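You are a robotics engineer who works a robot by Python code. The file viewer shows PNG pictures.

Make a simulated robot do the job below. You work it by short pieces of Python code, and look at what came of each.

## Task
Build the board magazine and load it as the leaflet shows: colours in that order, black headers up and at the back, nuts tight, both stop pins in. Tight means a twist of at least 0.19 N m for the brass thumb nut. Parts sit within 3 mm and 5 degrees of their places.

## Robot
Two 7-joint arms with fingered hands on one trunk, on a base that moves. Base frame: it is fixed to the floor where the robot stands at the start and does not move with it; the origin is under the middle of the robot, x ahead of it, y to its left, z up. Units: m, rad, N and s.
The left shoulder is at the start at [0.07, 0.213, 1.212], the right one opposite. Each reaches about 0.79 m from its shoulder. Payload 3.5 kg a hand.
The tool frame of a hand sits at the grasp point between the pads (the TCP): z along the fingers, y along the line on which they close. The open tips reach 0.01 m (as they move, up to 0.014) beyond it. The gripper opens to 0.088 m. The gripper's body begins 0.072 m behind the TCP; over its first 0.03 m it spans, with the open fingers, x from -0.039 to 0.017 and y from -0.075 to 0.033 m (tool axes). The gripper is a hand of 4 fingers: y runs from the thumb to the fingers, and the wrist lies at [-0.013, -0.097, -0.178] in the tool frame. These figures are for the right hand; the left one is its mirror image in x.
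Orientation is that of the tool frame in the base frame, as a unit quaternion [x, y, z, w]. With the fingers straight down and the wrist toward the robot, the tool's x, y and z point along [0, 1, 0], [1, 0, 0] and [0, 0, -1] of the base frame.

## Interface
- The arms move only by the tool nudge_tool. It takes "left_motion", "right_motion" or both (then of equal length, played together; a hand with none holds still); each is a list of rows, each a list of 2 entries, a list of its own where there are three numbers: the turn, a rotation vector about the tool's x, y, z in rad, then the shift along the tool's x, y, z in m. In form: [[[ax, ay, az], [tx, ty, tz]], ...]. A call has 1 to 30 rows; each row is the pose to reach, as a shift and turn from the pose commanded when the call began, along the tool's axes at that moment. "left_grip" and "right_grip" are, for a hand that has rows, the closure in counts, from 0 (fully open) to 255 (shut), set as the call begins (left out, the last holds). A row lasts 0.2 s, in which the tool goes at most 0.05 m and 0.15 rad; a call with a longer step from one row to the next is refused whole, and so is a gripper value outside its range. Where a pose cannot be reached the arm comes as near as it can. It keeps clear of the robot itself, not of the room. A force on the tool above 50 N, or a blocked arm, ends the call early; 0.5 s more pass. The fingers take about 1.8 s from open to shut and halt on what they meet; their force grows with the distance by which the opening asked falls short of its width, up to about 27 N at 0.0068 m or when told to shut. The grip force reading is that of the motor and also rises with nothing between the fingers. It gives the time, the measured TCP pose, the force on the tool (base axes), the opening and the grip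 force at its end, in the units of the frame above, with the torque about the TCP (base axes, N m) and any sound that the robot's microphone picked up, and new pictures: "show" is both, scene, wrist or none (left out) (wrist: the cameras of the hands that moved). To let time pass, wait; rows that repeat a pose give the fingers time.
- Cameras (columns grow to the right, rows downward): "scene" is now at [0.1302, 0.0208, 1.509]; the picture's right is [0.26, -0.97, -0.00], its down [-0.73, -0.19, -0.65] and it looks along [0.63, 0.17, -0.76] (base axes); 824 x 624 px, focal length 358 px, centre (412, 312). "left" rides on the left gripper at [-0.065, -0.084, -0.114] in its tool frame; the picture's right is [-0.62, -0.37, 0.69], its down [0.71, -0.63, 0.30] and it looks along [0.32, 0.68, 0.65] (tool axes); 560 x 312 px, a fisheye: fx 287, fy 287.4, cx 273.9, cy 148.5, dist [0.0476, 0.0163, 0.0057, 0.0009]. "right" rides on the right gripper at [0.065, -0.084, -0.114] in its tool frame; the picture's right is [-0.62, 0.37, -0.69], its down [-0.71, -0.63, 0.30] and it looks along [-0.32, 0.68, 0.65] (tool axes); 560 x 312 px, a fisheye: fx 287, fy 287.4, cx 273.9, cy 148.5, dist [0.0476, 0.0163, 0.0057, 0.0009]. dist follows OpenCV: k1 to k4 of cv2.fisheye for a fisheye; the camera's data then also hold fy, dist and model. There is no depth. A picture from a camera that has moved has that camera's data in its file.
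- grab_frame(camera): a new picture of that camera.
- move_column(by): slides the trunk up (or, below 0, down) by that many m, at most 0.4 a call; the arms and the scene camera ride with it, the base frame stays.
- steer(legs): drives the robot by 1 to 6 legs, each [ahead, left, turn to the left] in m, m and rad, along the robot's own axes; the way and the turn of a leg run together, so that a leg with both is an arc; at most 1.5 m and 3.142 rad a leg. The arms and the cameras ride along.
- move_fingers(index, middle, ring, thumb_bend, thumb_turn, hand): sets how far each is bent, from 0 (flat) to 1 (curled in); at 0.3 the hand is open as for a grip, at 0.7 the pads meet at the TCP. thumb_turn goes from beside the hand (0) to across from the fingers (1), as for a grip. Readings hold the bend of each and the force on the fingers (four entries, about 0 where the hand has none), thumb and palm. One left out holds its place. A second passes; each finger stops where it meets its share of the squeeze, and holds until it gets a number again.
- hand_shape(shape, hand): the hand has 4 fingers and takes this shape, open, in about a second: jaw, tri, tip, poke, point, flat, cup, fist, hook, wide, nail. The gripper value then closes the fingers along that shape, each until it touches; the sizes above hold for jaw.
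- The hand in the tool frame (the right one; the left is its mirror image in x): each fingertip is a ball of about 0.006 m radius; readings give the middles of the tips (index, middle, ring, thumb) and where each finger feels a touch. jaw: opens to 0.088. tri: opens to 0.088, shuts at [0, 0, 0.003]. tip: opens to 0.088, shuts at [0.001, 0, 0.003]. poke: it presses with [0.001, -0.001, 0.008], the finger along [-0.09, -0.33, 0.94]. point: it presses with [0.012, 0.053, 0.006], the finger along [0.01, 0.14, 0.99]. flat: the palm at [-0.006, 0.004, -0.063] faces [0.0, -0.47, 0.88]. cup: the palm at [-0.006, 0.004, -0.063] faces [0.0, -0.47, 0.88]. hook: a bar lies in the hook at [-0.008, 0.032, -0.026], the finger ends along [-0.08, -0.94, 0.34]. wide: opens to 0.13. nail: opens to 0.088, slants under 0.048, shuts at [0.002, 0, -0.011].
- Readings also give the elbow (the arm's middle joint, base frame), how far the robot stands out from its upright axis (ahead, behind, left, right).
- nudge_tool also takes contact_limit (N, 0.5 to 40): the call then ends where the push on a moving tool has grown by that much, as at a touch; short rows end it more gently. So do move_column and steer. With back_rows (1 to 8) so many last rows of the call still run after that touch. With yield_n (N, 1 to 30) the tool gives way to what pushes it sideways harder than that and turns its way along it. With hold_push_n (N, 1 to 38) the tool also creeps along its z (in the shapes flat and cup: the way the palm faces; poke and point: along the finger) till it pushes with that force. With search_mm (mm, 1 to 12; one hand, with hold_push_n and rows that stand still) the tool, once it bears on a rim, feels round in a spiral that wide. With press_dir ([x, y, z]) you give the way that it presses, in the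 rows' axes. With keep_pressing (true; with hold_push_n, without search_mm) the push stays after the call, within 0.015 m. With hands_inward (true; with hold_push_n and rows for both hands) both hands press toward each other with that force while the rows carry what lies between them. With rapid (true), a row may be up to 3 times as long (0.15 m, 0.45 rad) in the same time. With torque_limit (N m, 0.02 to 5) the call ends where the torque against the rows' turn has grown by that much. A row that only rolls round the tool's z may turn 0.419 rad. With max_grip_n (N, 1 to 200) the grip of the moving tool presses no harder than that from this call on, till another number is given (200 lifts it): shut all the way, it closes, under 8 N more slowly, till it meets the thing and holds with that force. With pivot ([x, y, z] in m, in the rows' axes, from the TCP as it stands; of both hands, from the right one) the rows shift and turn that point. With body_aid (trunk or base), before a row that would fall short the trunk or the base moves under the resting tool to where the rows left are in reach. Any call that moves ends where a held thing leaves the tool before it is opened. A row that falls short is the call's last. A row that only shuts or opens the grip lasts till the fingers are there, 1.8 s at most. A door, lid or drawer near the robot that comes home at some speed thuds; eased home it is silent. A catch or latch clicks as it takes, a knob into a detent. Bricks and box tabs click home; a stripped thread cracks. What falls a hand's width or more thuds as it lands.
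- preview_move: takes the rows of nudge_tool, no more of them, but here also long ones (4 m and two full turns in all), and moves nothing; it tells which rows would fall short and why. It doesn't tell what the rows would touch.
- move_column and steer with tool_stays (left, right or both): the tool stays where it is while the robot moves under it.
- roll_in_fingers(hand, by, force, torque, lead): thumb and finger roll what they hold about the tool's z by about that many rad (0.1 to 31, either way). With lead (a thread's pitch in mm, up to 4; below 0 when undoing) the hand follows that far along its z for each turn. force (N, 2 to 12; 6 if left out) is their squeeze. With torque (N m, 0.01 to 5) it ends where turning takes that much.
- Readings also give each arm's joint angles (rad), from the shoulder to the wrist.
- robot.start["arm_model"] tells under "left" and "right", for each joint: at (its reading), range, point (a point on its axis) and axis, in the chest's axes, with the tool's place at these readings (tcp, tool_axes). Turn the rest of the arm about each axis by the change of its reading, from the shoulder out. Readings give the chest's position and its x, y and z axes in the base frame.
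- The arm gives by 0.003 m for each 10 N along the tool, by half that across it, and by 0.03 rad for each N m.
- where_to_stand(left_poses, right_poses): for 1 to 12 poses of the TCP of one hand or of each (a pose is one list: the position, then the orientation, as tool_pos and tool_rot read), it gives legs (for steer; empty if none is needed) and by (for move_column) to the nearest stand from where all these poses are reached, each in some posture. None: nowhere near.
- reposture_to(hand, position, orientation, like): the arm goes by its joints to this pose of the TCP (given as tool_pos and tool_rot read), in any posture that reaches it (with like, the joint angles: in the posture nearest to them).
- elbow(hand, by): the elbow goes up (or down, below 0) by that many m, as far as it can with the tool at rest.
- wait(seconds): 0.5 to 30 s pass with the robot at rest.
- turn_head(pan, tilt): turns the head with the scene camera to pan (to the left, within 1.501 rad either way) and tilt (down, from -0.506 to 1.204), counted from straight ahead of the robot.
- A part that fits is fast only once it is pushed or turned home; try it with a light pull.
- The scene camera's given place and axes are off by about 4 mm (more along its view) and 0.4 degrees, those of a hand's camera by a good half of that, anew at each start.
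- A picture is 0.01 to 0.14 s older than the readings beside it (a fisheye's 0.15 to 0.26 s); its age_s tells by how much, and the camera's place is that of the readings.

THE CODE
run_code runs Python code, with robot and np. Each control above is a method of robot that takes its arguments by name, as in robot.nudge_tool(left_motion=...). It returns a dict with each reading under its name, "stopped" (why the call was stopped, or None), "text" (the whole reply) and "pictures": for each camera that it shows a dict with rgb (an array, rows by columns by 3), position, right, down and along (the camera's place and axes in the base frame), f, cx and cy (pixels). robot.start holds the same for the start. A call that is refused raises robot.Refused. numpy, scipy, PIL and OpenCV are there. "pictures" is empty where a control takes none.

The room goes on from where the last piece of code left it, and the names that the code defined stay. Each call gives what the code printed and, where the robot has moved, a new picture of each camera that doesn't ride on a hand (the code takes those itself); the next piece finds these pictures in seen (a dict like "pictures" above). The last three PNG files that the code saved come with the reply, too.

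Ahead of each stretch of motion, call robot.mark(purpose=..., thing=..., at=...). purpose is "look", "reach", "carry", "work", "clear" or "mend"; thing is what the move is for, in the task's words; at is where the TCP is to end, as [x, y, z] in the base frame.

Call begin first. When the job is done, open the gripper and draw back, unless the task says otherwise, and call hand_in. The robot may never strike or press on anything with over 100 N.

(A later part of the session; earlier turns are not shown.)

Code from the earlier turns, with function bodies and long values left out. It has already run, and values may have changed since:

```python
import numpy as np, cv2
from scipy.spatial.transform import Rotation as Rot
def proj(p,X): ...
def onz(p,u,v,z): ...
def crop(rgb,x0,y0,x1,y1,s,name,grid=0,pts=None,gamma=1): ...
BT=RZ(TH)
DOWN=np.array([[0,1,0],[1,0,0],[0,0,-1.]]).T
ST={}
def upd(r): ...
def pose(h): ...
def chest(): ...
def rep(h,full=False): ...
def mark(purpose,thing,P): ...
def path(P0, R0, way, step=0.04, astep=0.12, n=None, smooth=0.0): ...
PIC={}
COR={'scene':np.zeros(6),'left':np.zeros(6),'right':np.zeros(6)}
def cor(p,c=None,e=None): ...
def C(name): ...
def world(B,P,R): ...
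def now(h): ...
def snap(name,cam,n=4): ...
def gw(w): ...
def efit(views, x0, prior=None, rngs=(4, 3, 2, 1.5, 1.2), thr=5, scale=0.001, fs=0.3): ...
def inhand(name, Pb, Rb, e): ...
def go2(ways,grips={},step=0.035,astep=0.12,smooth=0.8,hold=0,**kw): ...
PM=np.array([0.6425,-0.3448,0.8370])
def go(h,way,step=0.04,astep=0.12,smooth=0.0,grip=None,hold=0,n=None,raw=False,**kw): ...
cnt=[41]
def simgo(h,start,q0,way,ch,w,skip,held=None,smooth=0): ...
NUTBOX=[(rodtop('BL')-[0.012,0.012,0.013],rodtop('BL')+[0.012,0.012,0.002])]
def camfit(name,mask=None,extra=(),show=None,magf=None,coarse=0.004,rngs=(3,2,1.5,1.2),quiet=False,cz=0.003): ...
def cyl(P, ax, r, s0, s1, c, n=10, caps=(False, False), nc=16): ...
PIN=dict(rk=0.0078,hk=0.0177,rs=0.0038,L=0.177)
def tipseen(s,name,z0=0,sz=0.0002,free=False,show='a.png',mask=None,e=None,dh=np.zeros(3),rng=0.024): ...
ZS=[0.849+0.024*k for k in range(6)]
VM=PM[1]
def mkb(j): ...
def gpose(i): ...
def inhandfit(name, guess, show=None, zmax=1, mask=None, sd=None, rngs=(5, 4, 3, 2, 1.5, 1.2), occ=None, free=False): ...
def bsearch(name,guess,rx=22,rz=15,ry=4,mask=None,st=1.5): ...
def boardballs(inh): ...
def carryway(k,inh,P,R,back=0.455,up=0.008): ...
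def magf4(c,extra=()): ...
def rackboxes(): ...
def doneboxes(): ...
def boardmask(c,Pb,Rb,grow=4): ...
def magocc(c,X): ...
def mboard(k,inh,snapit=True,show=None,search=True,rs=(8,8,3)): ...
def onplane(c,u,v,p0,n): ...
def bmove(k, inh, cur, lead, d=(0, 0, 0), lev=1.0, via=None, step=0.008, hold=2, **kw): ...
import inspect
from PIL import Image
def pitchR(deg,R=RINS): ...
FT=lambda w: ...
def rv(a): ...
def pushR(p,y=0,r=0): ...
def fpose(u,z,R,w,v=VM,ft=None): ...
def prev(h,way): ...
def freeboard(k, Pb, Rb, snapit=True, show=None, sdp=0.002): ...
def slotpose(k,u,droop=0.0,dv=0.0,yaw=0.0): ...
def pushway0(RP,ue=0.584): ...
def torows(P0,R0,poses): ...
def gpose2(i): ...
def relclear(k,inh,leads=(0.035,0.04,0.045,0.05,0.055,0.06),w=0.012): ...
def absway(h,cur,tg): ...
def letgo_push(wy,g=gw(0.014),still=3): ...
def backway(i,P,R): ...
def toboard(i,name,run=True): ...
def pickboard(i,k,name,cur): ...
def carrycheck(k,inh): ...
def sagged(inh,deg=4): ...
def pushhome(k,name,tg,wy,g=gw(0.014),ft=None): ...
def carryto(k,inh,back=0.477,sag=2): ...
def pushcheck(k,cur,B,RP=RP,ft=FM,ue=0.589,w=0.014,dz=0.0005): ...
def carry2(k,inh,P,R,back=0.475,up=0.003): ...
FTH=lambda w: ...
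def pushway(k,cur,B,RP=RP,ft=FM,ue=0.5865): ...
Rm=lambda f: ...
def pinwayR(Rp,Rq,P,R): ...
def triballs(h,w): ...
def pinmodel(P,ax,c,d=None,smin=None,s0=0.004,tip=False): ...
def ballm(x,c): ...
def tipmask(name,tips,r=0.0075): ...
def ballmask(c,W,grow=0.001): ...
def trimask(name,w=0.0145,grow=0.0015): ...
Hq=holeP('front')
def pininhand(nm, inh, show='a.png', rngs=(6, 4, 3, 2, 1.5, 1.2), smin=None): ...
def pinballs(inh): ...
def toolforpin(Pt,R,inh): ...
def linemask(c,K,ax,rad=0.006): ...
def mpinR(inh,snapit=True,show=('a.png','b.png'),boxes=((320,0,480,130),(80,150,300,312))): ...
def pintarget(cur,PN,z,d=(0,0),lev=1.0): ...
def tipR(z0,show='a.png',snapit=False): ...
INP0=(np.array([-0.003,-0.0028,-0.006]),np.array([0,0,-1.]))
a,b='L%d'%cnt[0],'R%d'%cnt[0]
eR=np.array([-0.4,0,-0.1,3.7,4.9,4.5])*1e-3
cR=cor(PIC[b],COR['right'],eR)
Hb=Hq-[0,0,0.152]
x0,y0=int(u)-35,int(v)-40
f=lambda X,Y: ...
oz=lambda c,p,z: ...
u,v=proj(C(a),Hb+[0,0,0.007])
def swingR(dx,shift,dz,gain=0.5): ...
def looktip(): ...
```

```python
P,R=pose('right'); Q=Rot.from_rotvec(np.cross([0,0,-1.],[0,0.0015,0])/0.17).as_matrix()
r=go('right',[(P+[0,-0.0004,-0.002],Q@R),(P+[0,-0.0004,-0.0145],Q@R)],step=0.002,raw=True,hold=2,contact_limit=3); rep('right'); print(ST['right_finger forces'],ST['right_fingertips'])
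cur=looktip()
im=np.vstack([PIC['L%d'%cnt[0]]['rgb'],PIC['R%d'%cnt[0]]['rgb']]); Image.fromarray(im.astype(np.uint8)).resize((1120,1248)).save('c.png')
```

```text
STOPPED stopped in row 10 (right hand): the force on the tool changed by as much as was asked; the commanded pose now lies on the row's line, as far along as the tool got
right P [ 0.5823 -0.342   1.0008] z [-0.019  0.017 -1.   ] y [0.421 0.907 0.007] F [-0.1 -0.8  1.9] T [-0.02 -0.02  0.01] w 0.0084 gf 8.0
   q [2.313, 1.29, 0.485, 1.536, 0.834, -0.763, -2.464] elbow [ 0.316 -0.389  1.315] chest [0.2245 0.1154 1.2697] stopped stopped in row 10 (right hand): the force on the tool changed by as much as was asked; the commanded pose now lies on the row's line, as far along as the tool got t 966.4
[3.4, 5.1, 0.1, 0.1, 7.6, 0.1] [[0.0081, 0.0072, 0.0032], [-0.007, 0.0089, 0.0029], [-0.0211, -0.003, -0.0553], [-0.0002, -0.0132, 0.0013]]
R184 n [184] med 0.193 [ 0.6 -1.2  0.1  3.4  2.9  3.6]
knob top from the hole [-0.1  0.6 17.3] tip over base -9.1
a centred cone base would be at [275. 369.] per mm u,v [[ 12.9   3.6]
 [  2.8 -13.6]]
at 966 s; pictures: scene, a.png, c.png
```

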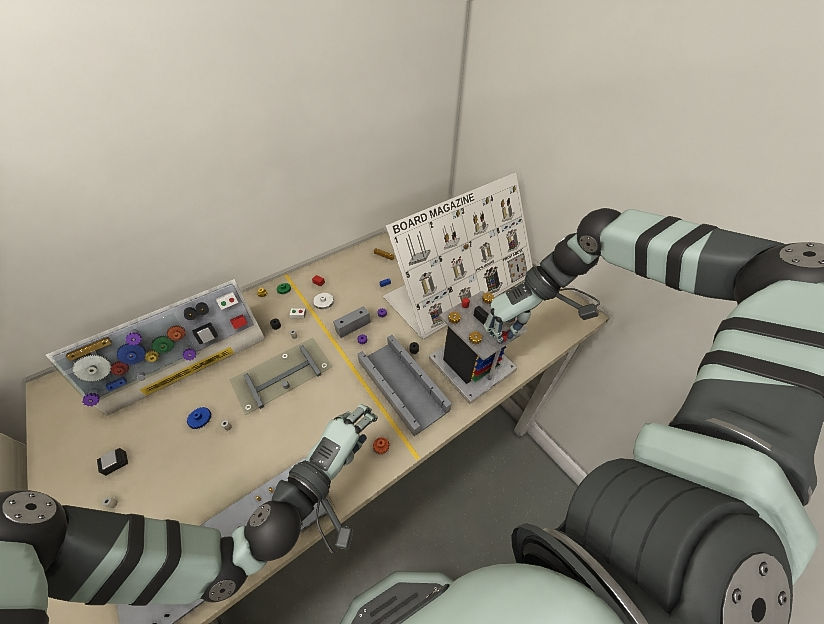

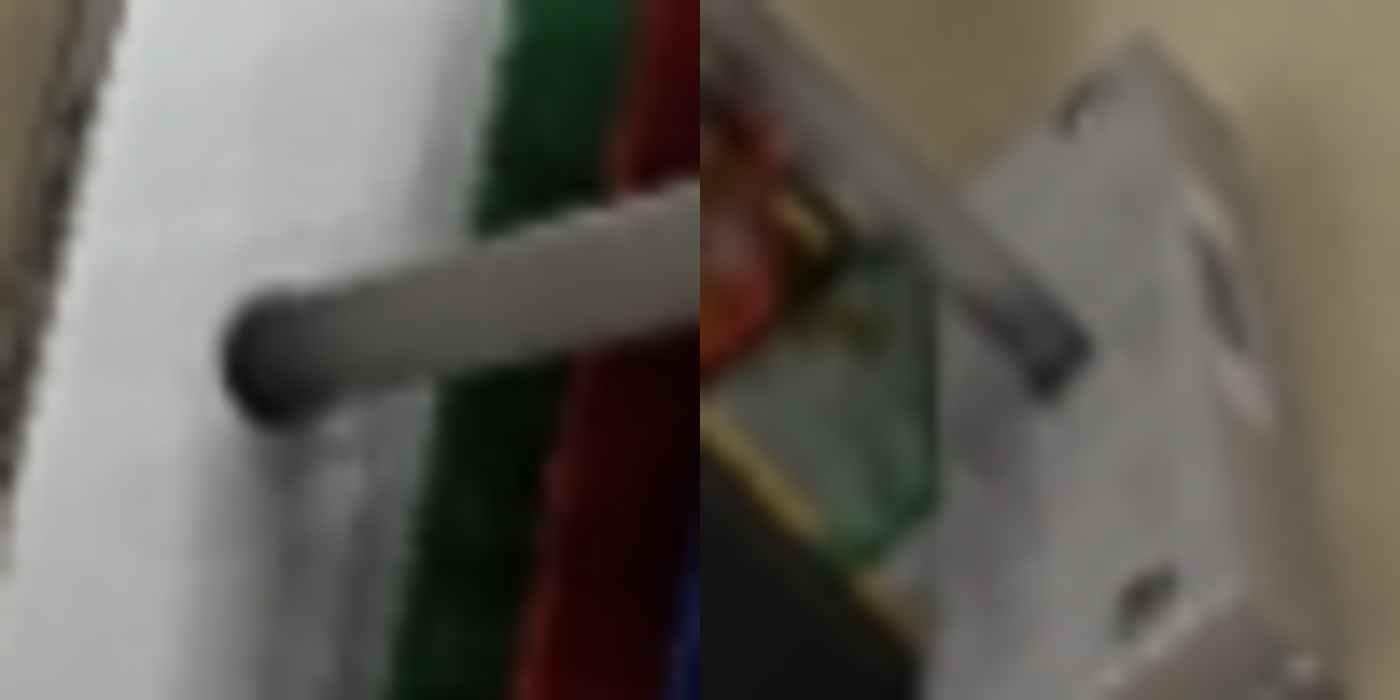

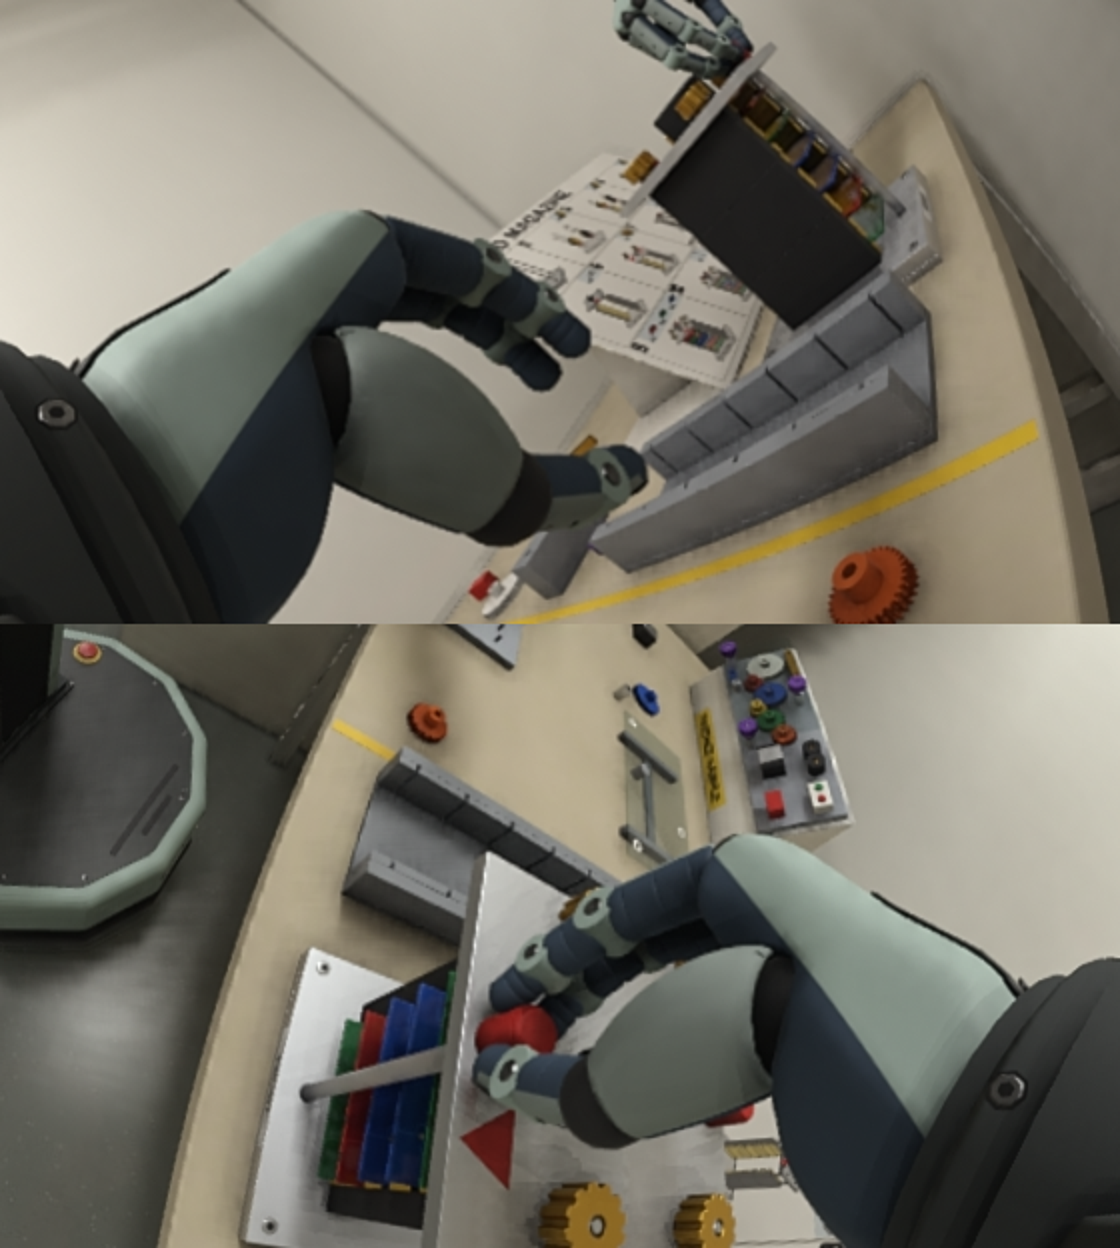

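```python
P,R=pose('right'); Pe=np.array([0.515,-0.36,1.09]); Re=rv([0,0,50])@DOWN
print(prev('right',[(P+[0,0,0.035],R),(Pe,Re)])); PL,RL=pose('left'); PLe=PL+[-0.03,0.05,0.05]; print(prev('left',[(PLe,RL)])); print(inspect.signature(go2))
s=simgo('right',(P+[0,0,0.035],R),ST['right_joint angles'],[(Pe,Re)],chest(),0.088,[]); print(s[:3],{k:v[:2] for k,v in s[3].items()})
mark('clear','front stop pin',Pe)
ps=[(P,R)]*3+[(P+[0,0,z],R) for z in(0.005,0.013,0.024,0.036)]
r=upd(robot.nudge_tool(right_motion=torows(P,R,ps),right_grip=gw(0.028))); rep('right')
assert not r['stopped']
P,R=pose('right'); n=7
pr=path(P,R,[(Pe,Re)],0.03,0.1,n,0); pl=path(PL,RL,[(PLe,RL)],0.03,0.1,n,0); pr+=[pr[-1]]*2; pl+=[pl[-1]]*2; print(len(pr),len(pl))
r=upd(robot.nudge_tool(right_motion=torows(P,R,pr),left_motion=torows(PL,RL,pl),right_grip=0,left_grip=0)); rep('right'); rep('left')
cnt[0]+=1; now('left'); now('right'); snap('L%d'%cnt[0],'left',6); snap('R%d'%cnt[0],'right',6)
im=np.vstack([PIC['L%d'%cnt[0]]['rgb'],PIC['R%d'%cnt[0]]['rgb']]); Image.fromarray(im.astype(np.uint8)).resize((1120,1248)).save('c.png')
```

```text
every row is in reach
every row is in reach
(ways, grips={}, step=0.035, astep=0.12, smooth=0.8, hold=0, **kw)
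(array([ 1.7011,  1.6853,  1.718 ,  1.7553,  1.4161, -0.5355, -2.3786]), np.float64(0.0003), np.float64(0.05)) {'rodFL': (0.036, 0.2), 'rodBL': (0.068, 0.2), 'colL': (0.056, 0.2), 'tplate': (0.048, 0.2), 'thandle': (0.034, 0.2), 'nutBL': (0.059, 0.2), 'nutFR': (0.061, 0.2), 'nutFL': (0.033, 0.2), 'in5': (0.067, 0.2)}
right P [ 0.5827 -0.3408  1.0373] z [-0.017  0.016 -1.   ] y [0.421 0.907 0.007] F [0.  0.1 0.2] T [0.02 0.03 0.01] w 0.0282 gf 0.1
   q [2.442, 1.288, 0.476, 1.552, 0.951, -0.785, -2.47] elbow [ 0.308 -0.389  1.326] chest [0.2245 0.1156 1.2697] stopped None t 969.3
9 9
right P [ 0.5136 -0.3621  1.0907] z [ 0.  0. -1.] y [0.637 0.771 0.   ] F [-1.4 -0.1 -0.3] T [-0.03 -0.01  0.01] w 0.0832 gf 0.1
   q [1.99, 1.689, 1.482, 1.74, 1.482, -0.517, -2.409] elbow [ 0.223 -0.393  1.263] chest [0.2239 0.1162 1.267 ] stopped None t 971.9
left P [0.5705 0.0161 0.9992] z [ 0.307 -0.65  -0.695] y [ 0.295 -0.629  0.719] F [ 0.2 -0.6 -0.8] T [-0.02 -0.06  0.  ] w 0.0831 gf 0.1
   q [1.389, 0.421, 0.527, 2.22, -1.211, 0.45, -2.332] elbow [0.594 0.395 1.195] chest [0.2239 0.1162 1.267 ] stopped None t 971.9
at 972 s; pictures: scene, c.png
```

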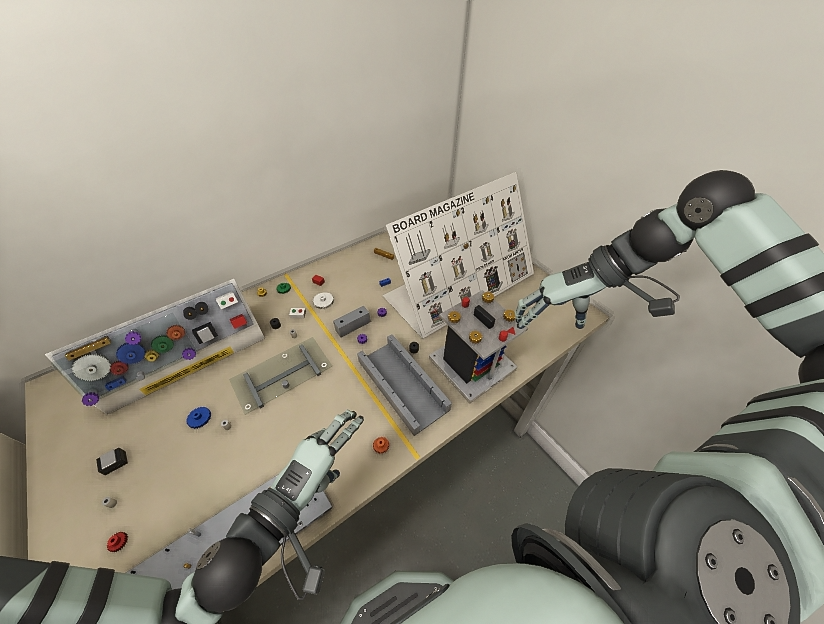

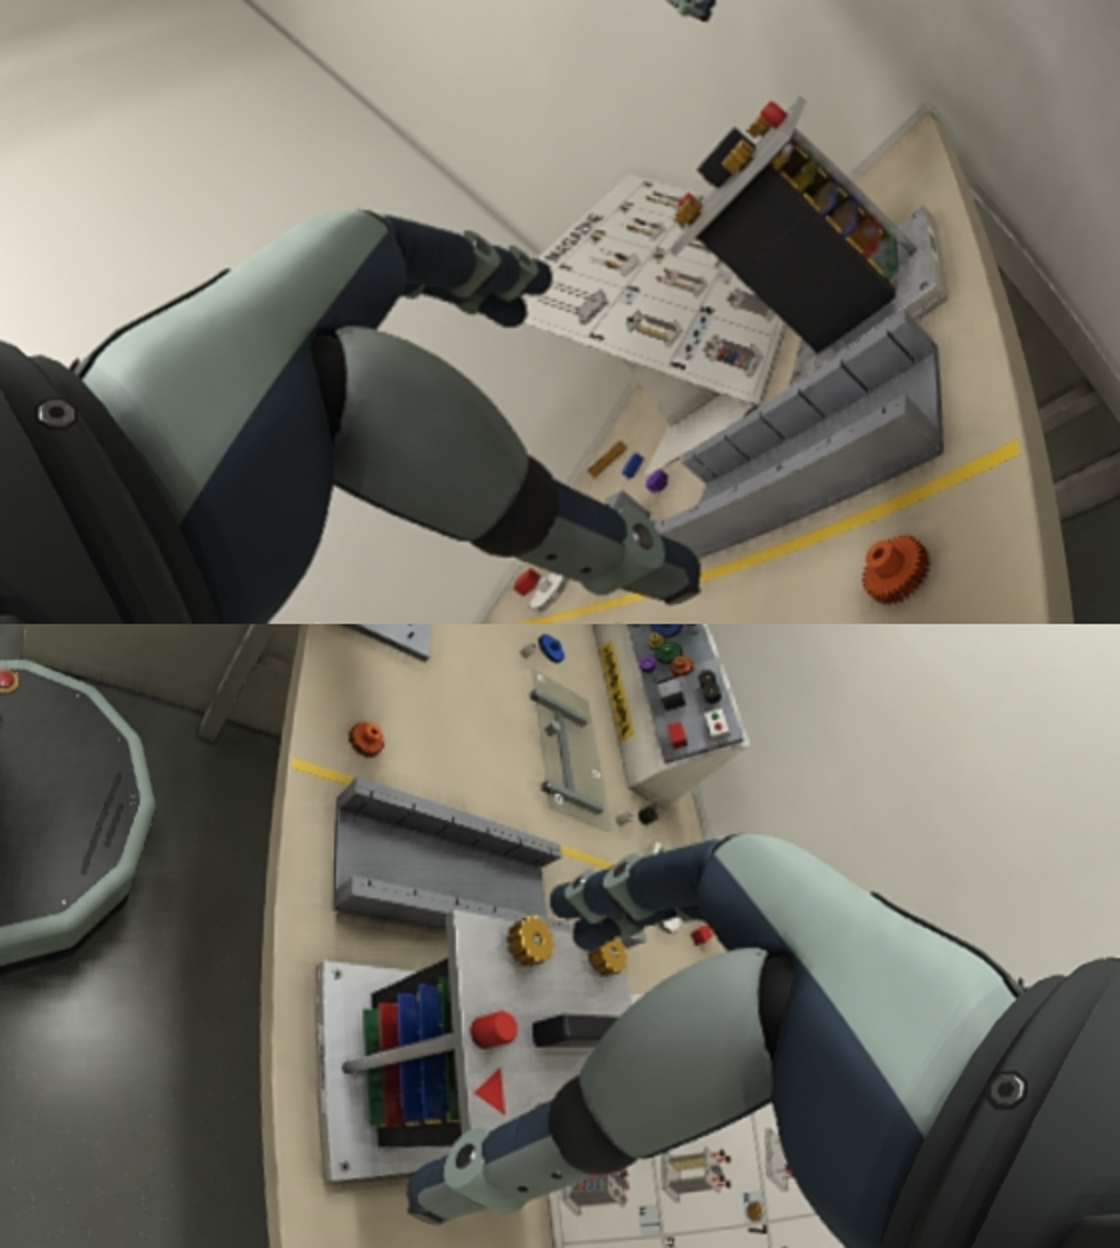

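```python
a,b='L%d'%cnt[0],'R%d'%cnt[0]; ex=NUTBOX+rackboxes()+doneboxes(); P,R=PIC[b]['tool']
Bt=triballs('right',0.083); mk=ballmask(C(b),world(Bt,P,R),0.004); Kf=Hq+[0,0,0.0177]
cR,eR=camfit(b,mk|linemask(C(b),Kf,np.array([0,0,1.])),ex,magf=magf4)
m=lambda x,c: cyl(Kf+x[:3],np.array([0,0,1.]),0.0076,-0.0177,0,c,8,(True,True),24)
x,info=efit([(cR,m,None,1)],np.zeros(3),prior=lambda x:x/[0.0008,0.0008,0.003],rngs=(3,2,1.5,1.2),thr=3); print('front knob off its seat, mm',(x*1000).round(2))
for k in range(4):
    def m(x,c,k=k):
        X=np.array([[0.589+x[0],VM+dv,ZS[k]-0.0008] for dv in np.r_[np.linspace(-0.036,-0.012,10),np.linspace(0.012,0.036,10)]]); return X,np.tile([0,1.,0],(20,1)),np.ones(20,bool)
    x,info=efit([(cR,m,None,1)],np.zeros(1),prior=lambda x:x/0.003,rngs=(2.5,2,1.5),thr=3); print('board',k,'edge u',round(0.589+x[0],4),info['n'])
snap('Send','scene',6); s=PIC['Send']['rgb']
i1=crop(s,420,280,540,410,7,None); i2=crop(C(a)['rgb'],325,35,485,185,6,None,gamma=0.75)
W=Image.new('RGB',(840+960,910)); W.paste(i1,(0,0)); W.paste(i2,(840,0)); W.save('a.png')
Image.fromarray(np.vstack([robot.start['pictures']['scene']['rgb'],s.astype(np.uint8)])).save('b.png')
crop(s,380,165,545,345,6,'c.png')
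```

```text
R185 n [141] med 0.186 [-0.6  1.   0.2 -0.   1.1  1.9]
front knob off its seat, mm [-0.02  0.46 -1.27]
board 0 edge u 0.59 [20]
board 1 edge u 0.5882 [20]
board 2 edge u 0.5882 [20]
board 3 edge u 0.5879 [20]
at 972 s; pictures: a.png, b.png, c.png
```

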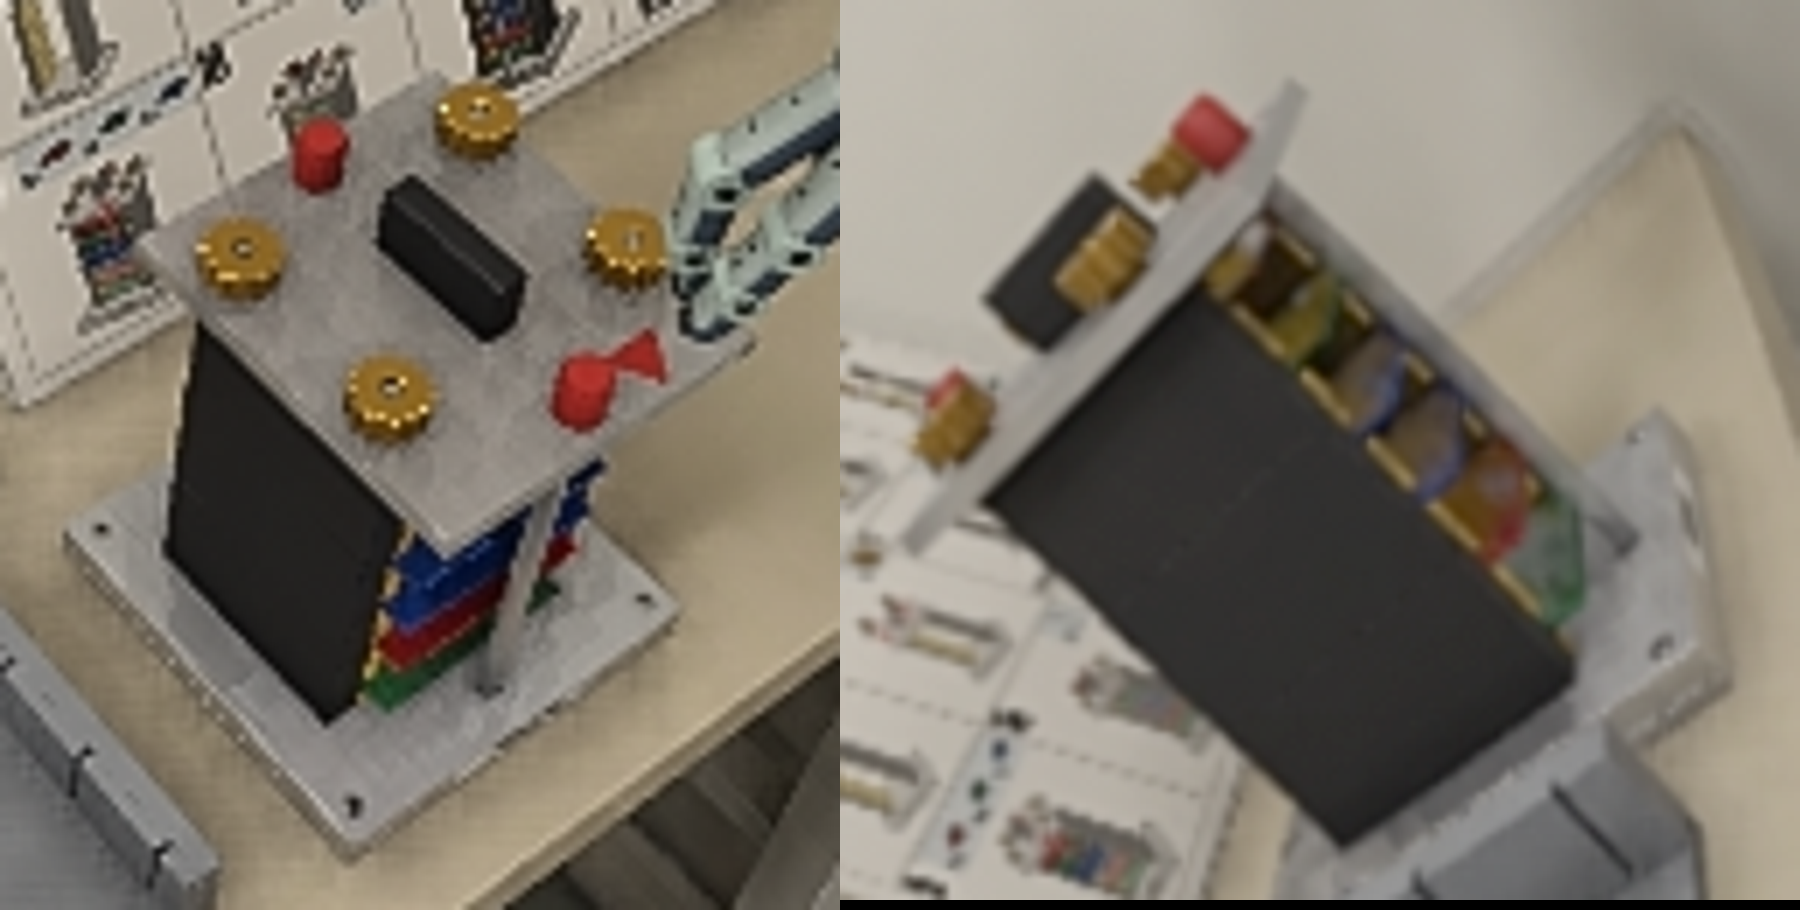

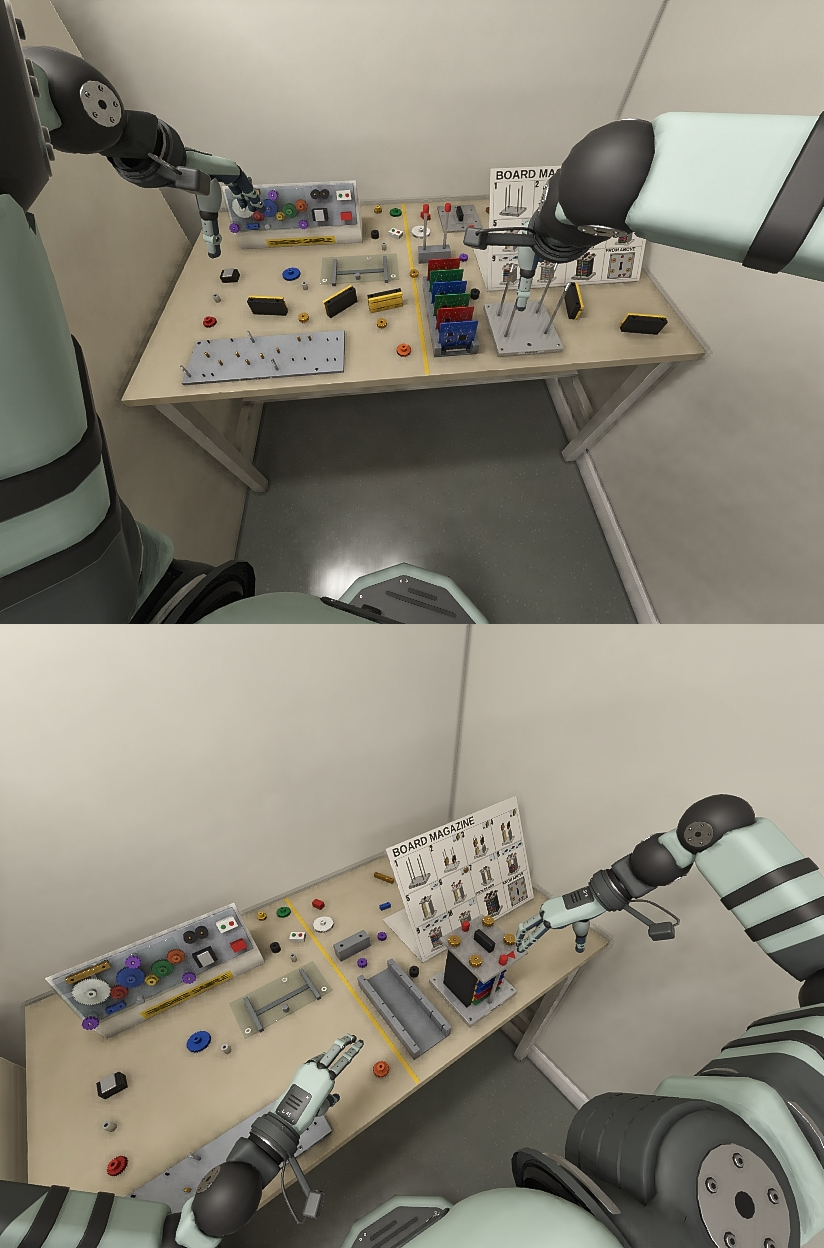

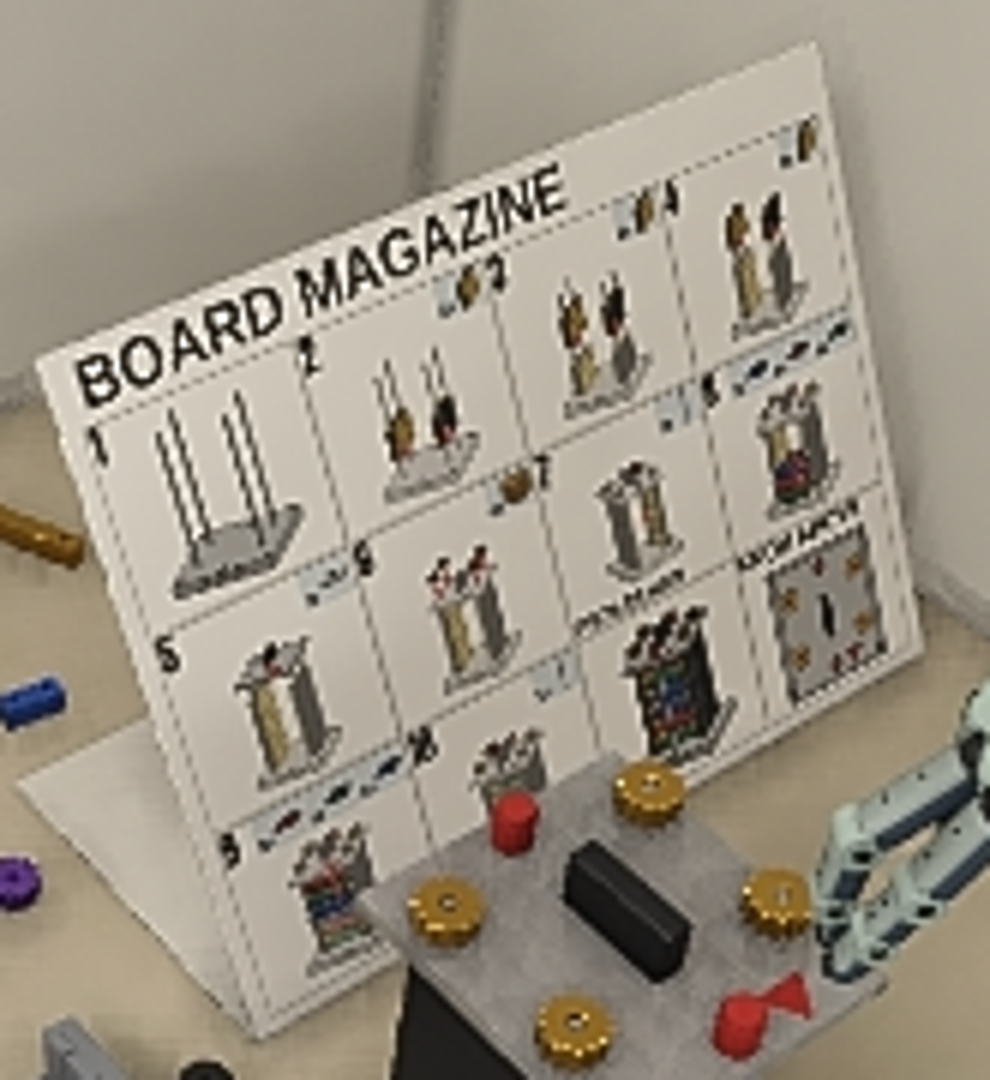

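Request:
hand_in()

```text
Handed in.
```

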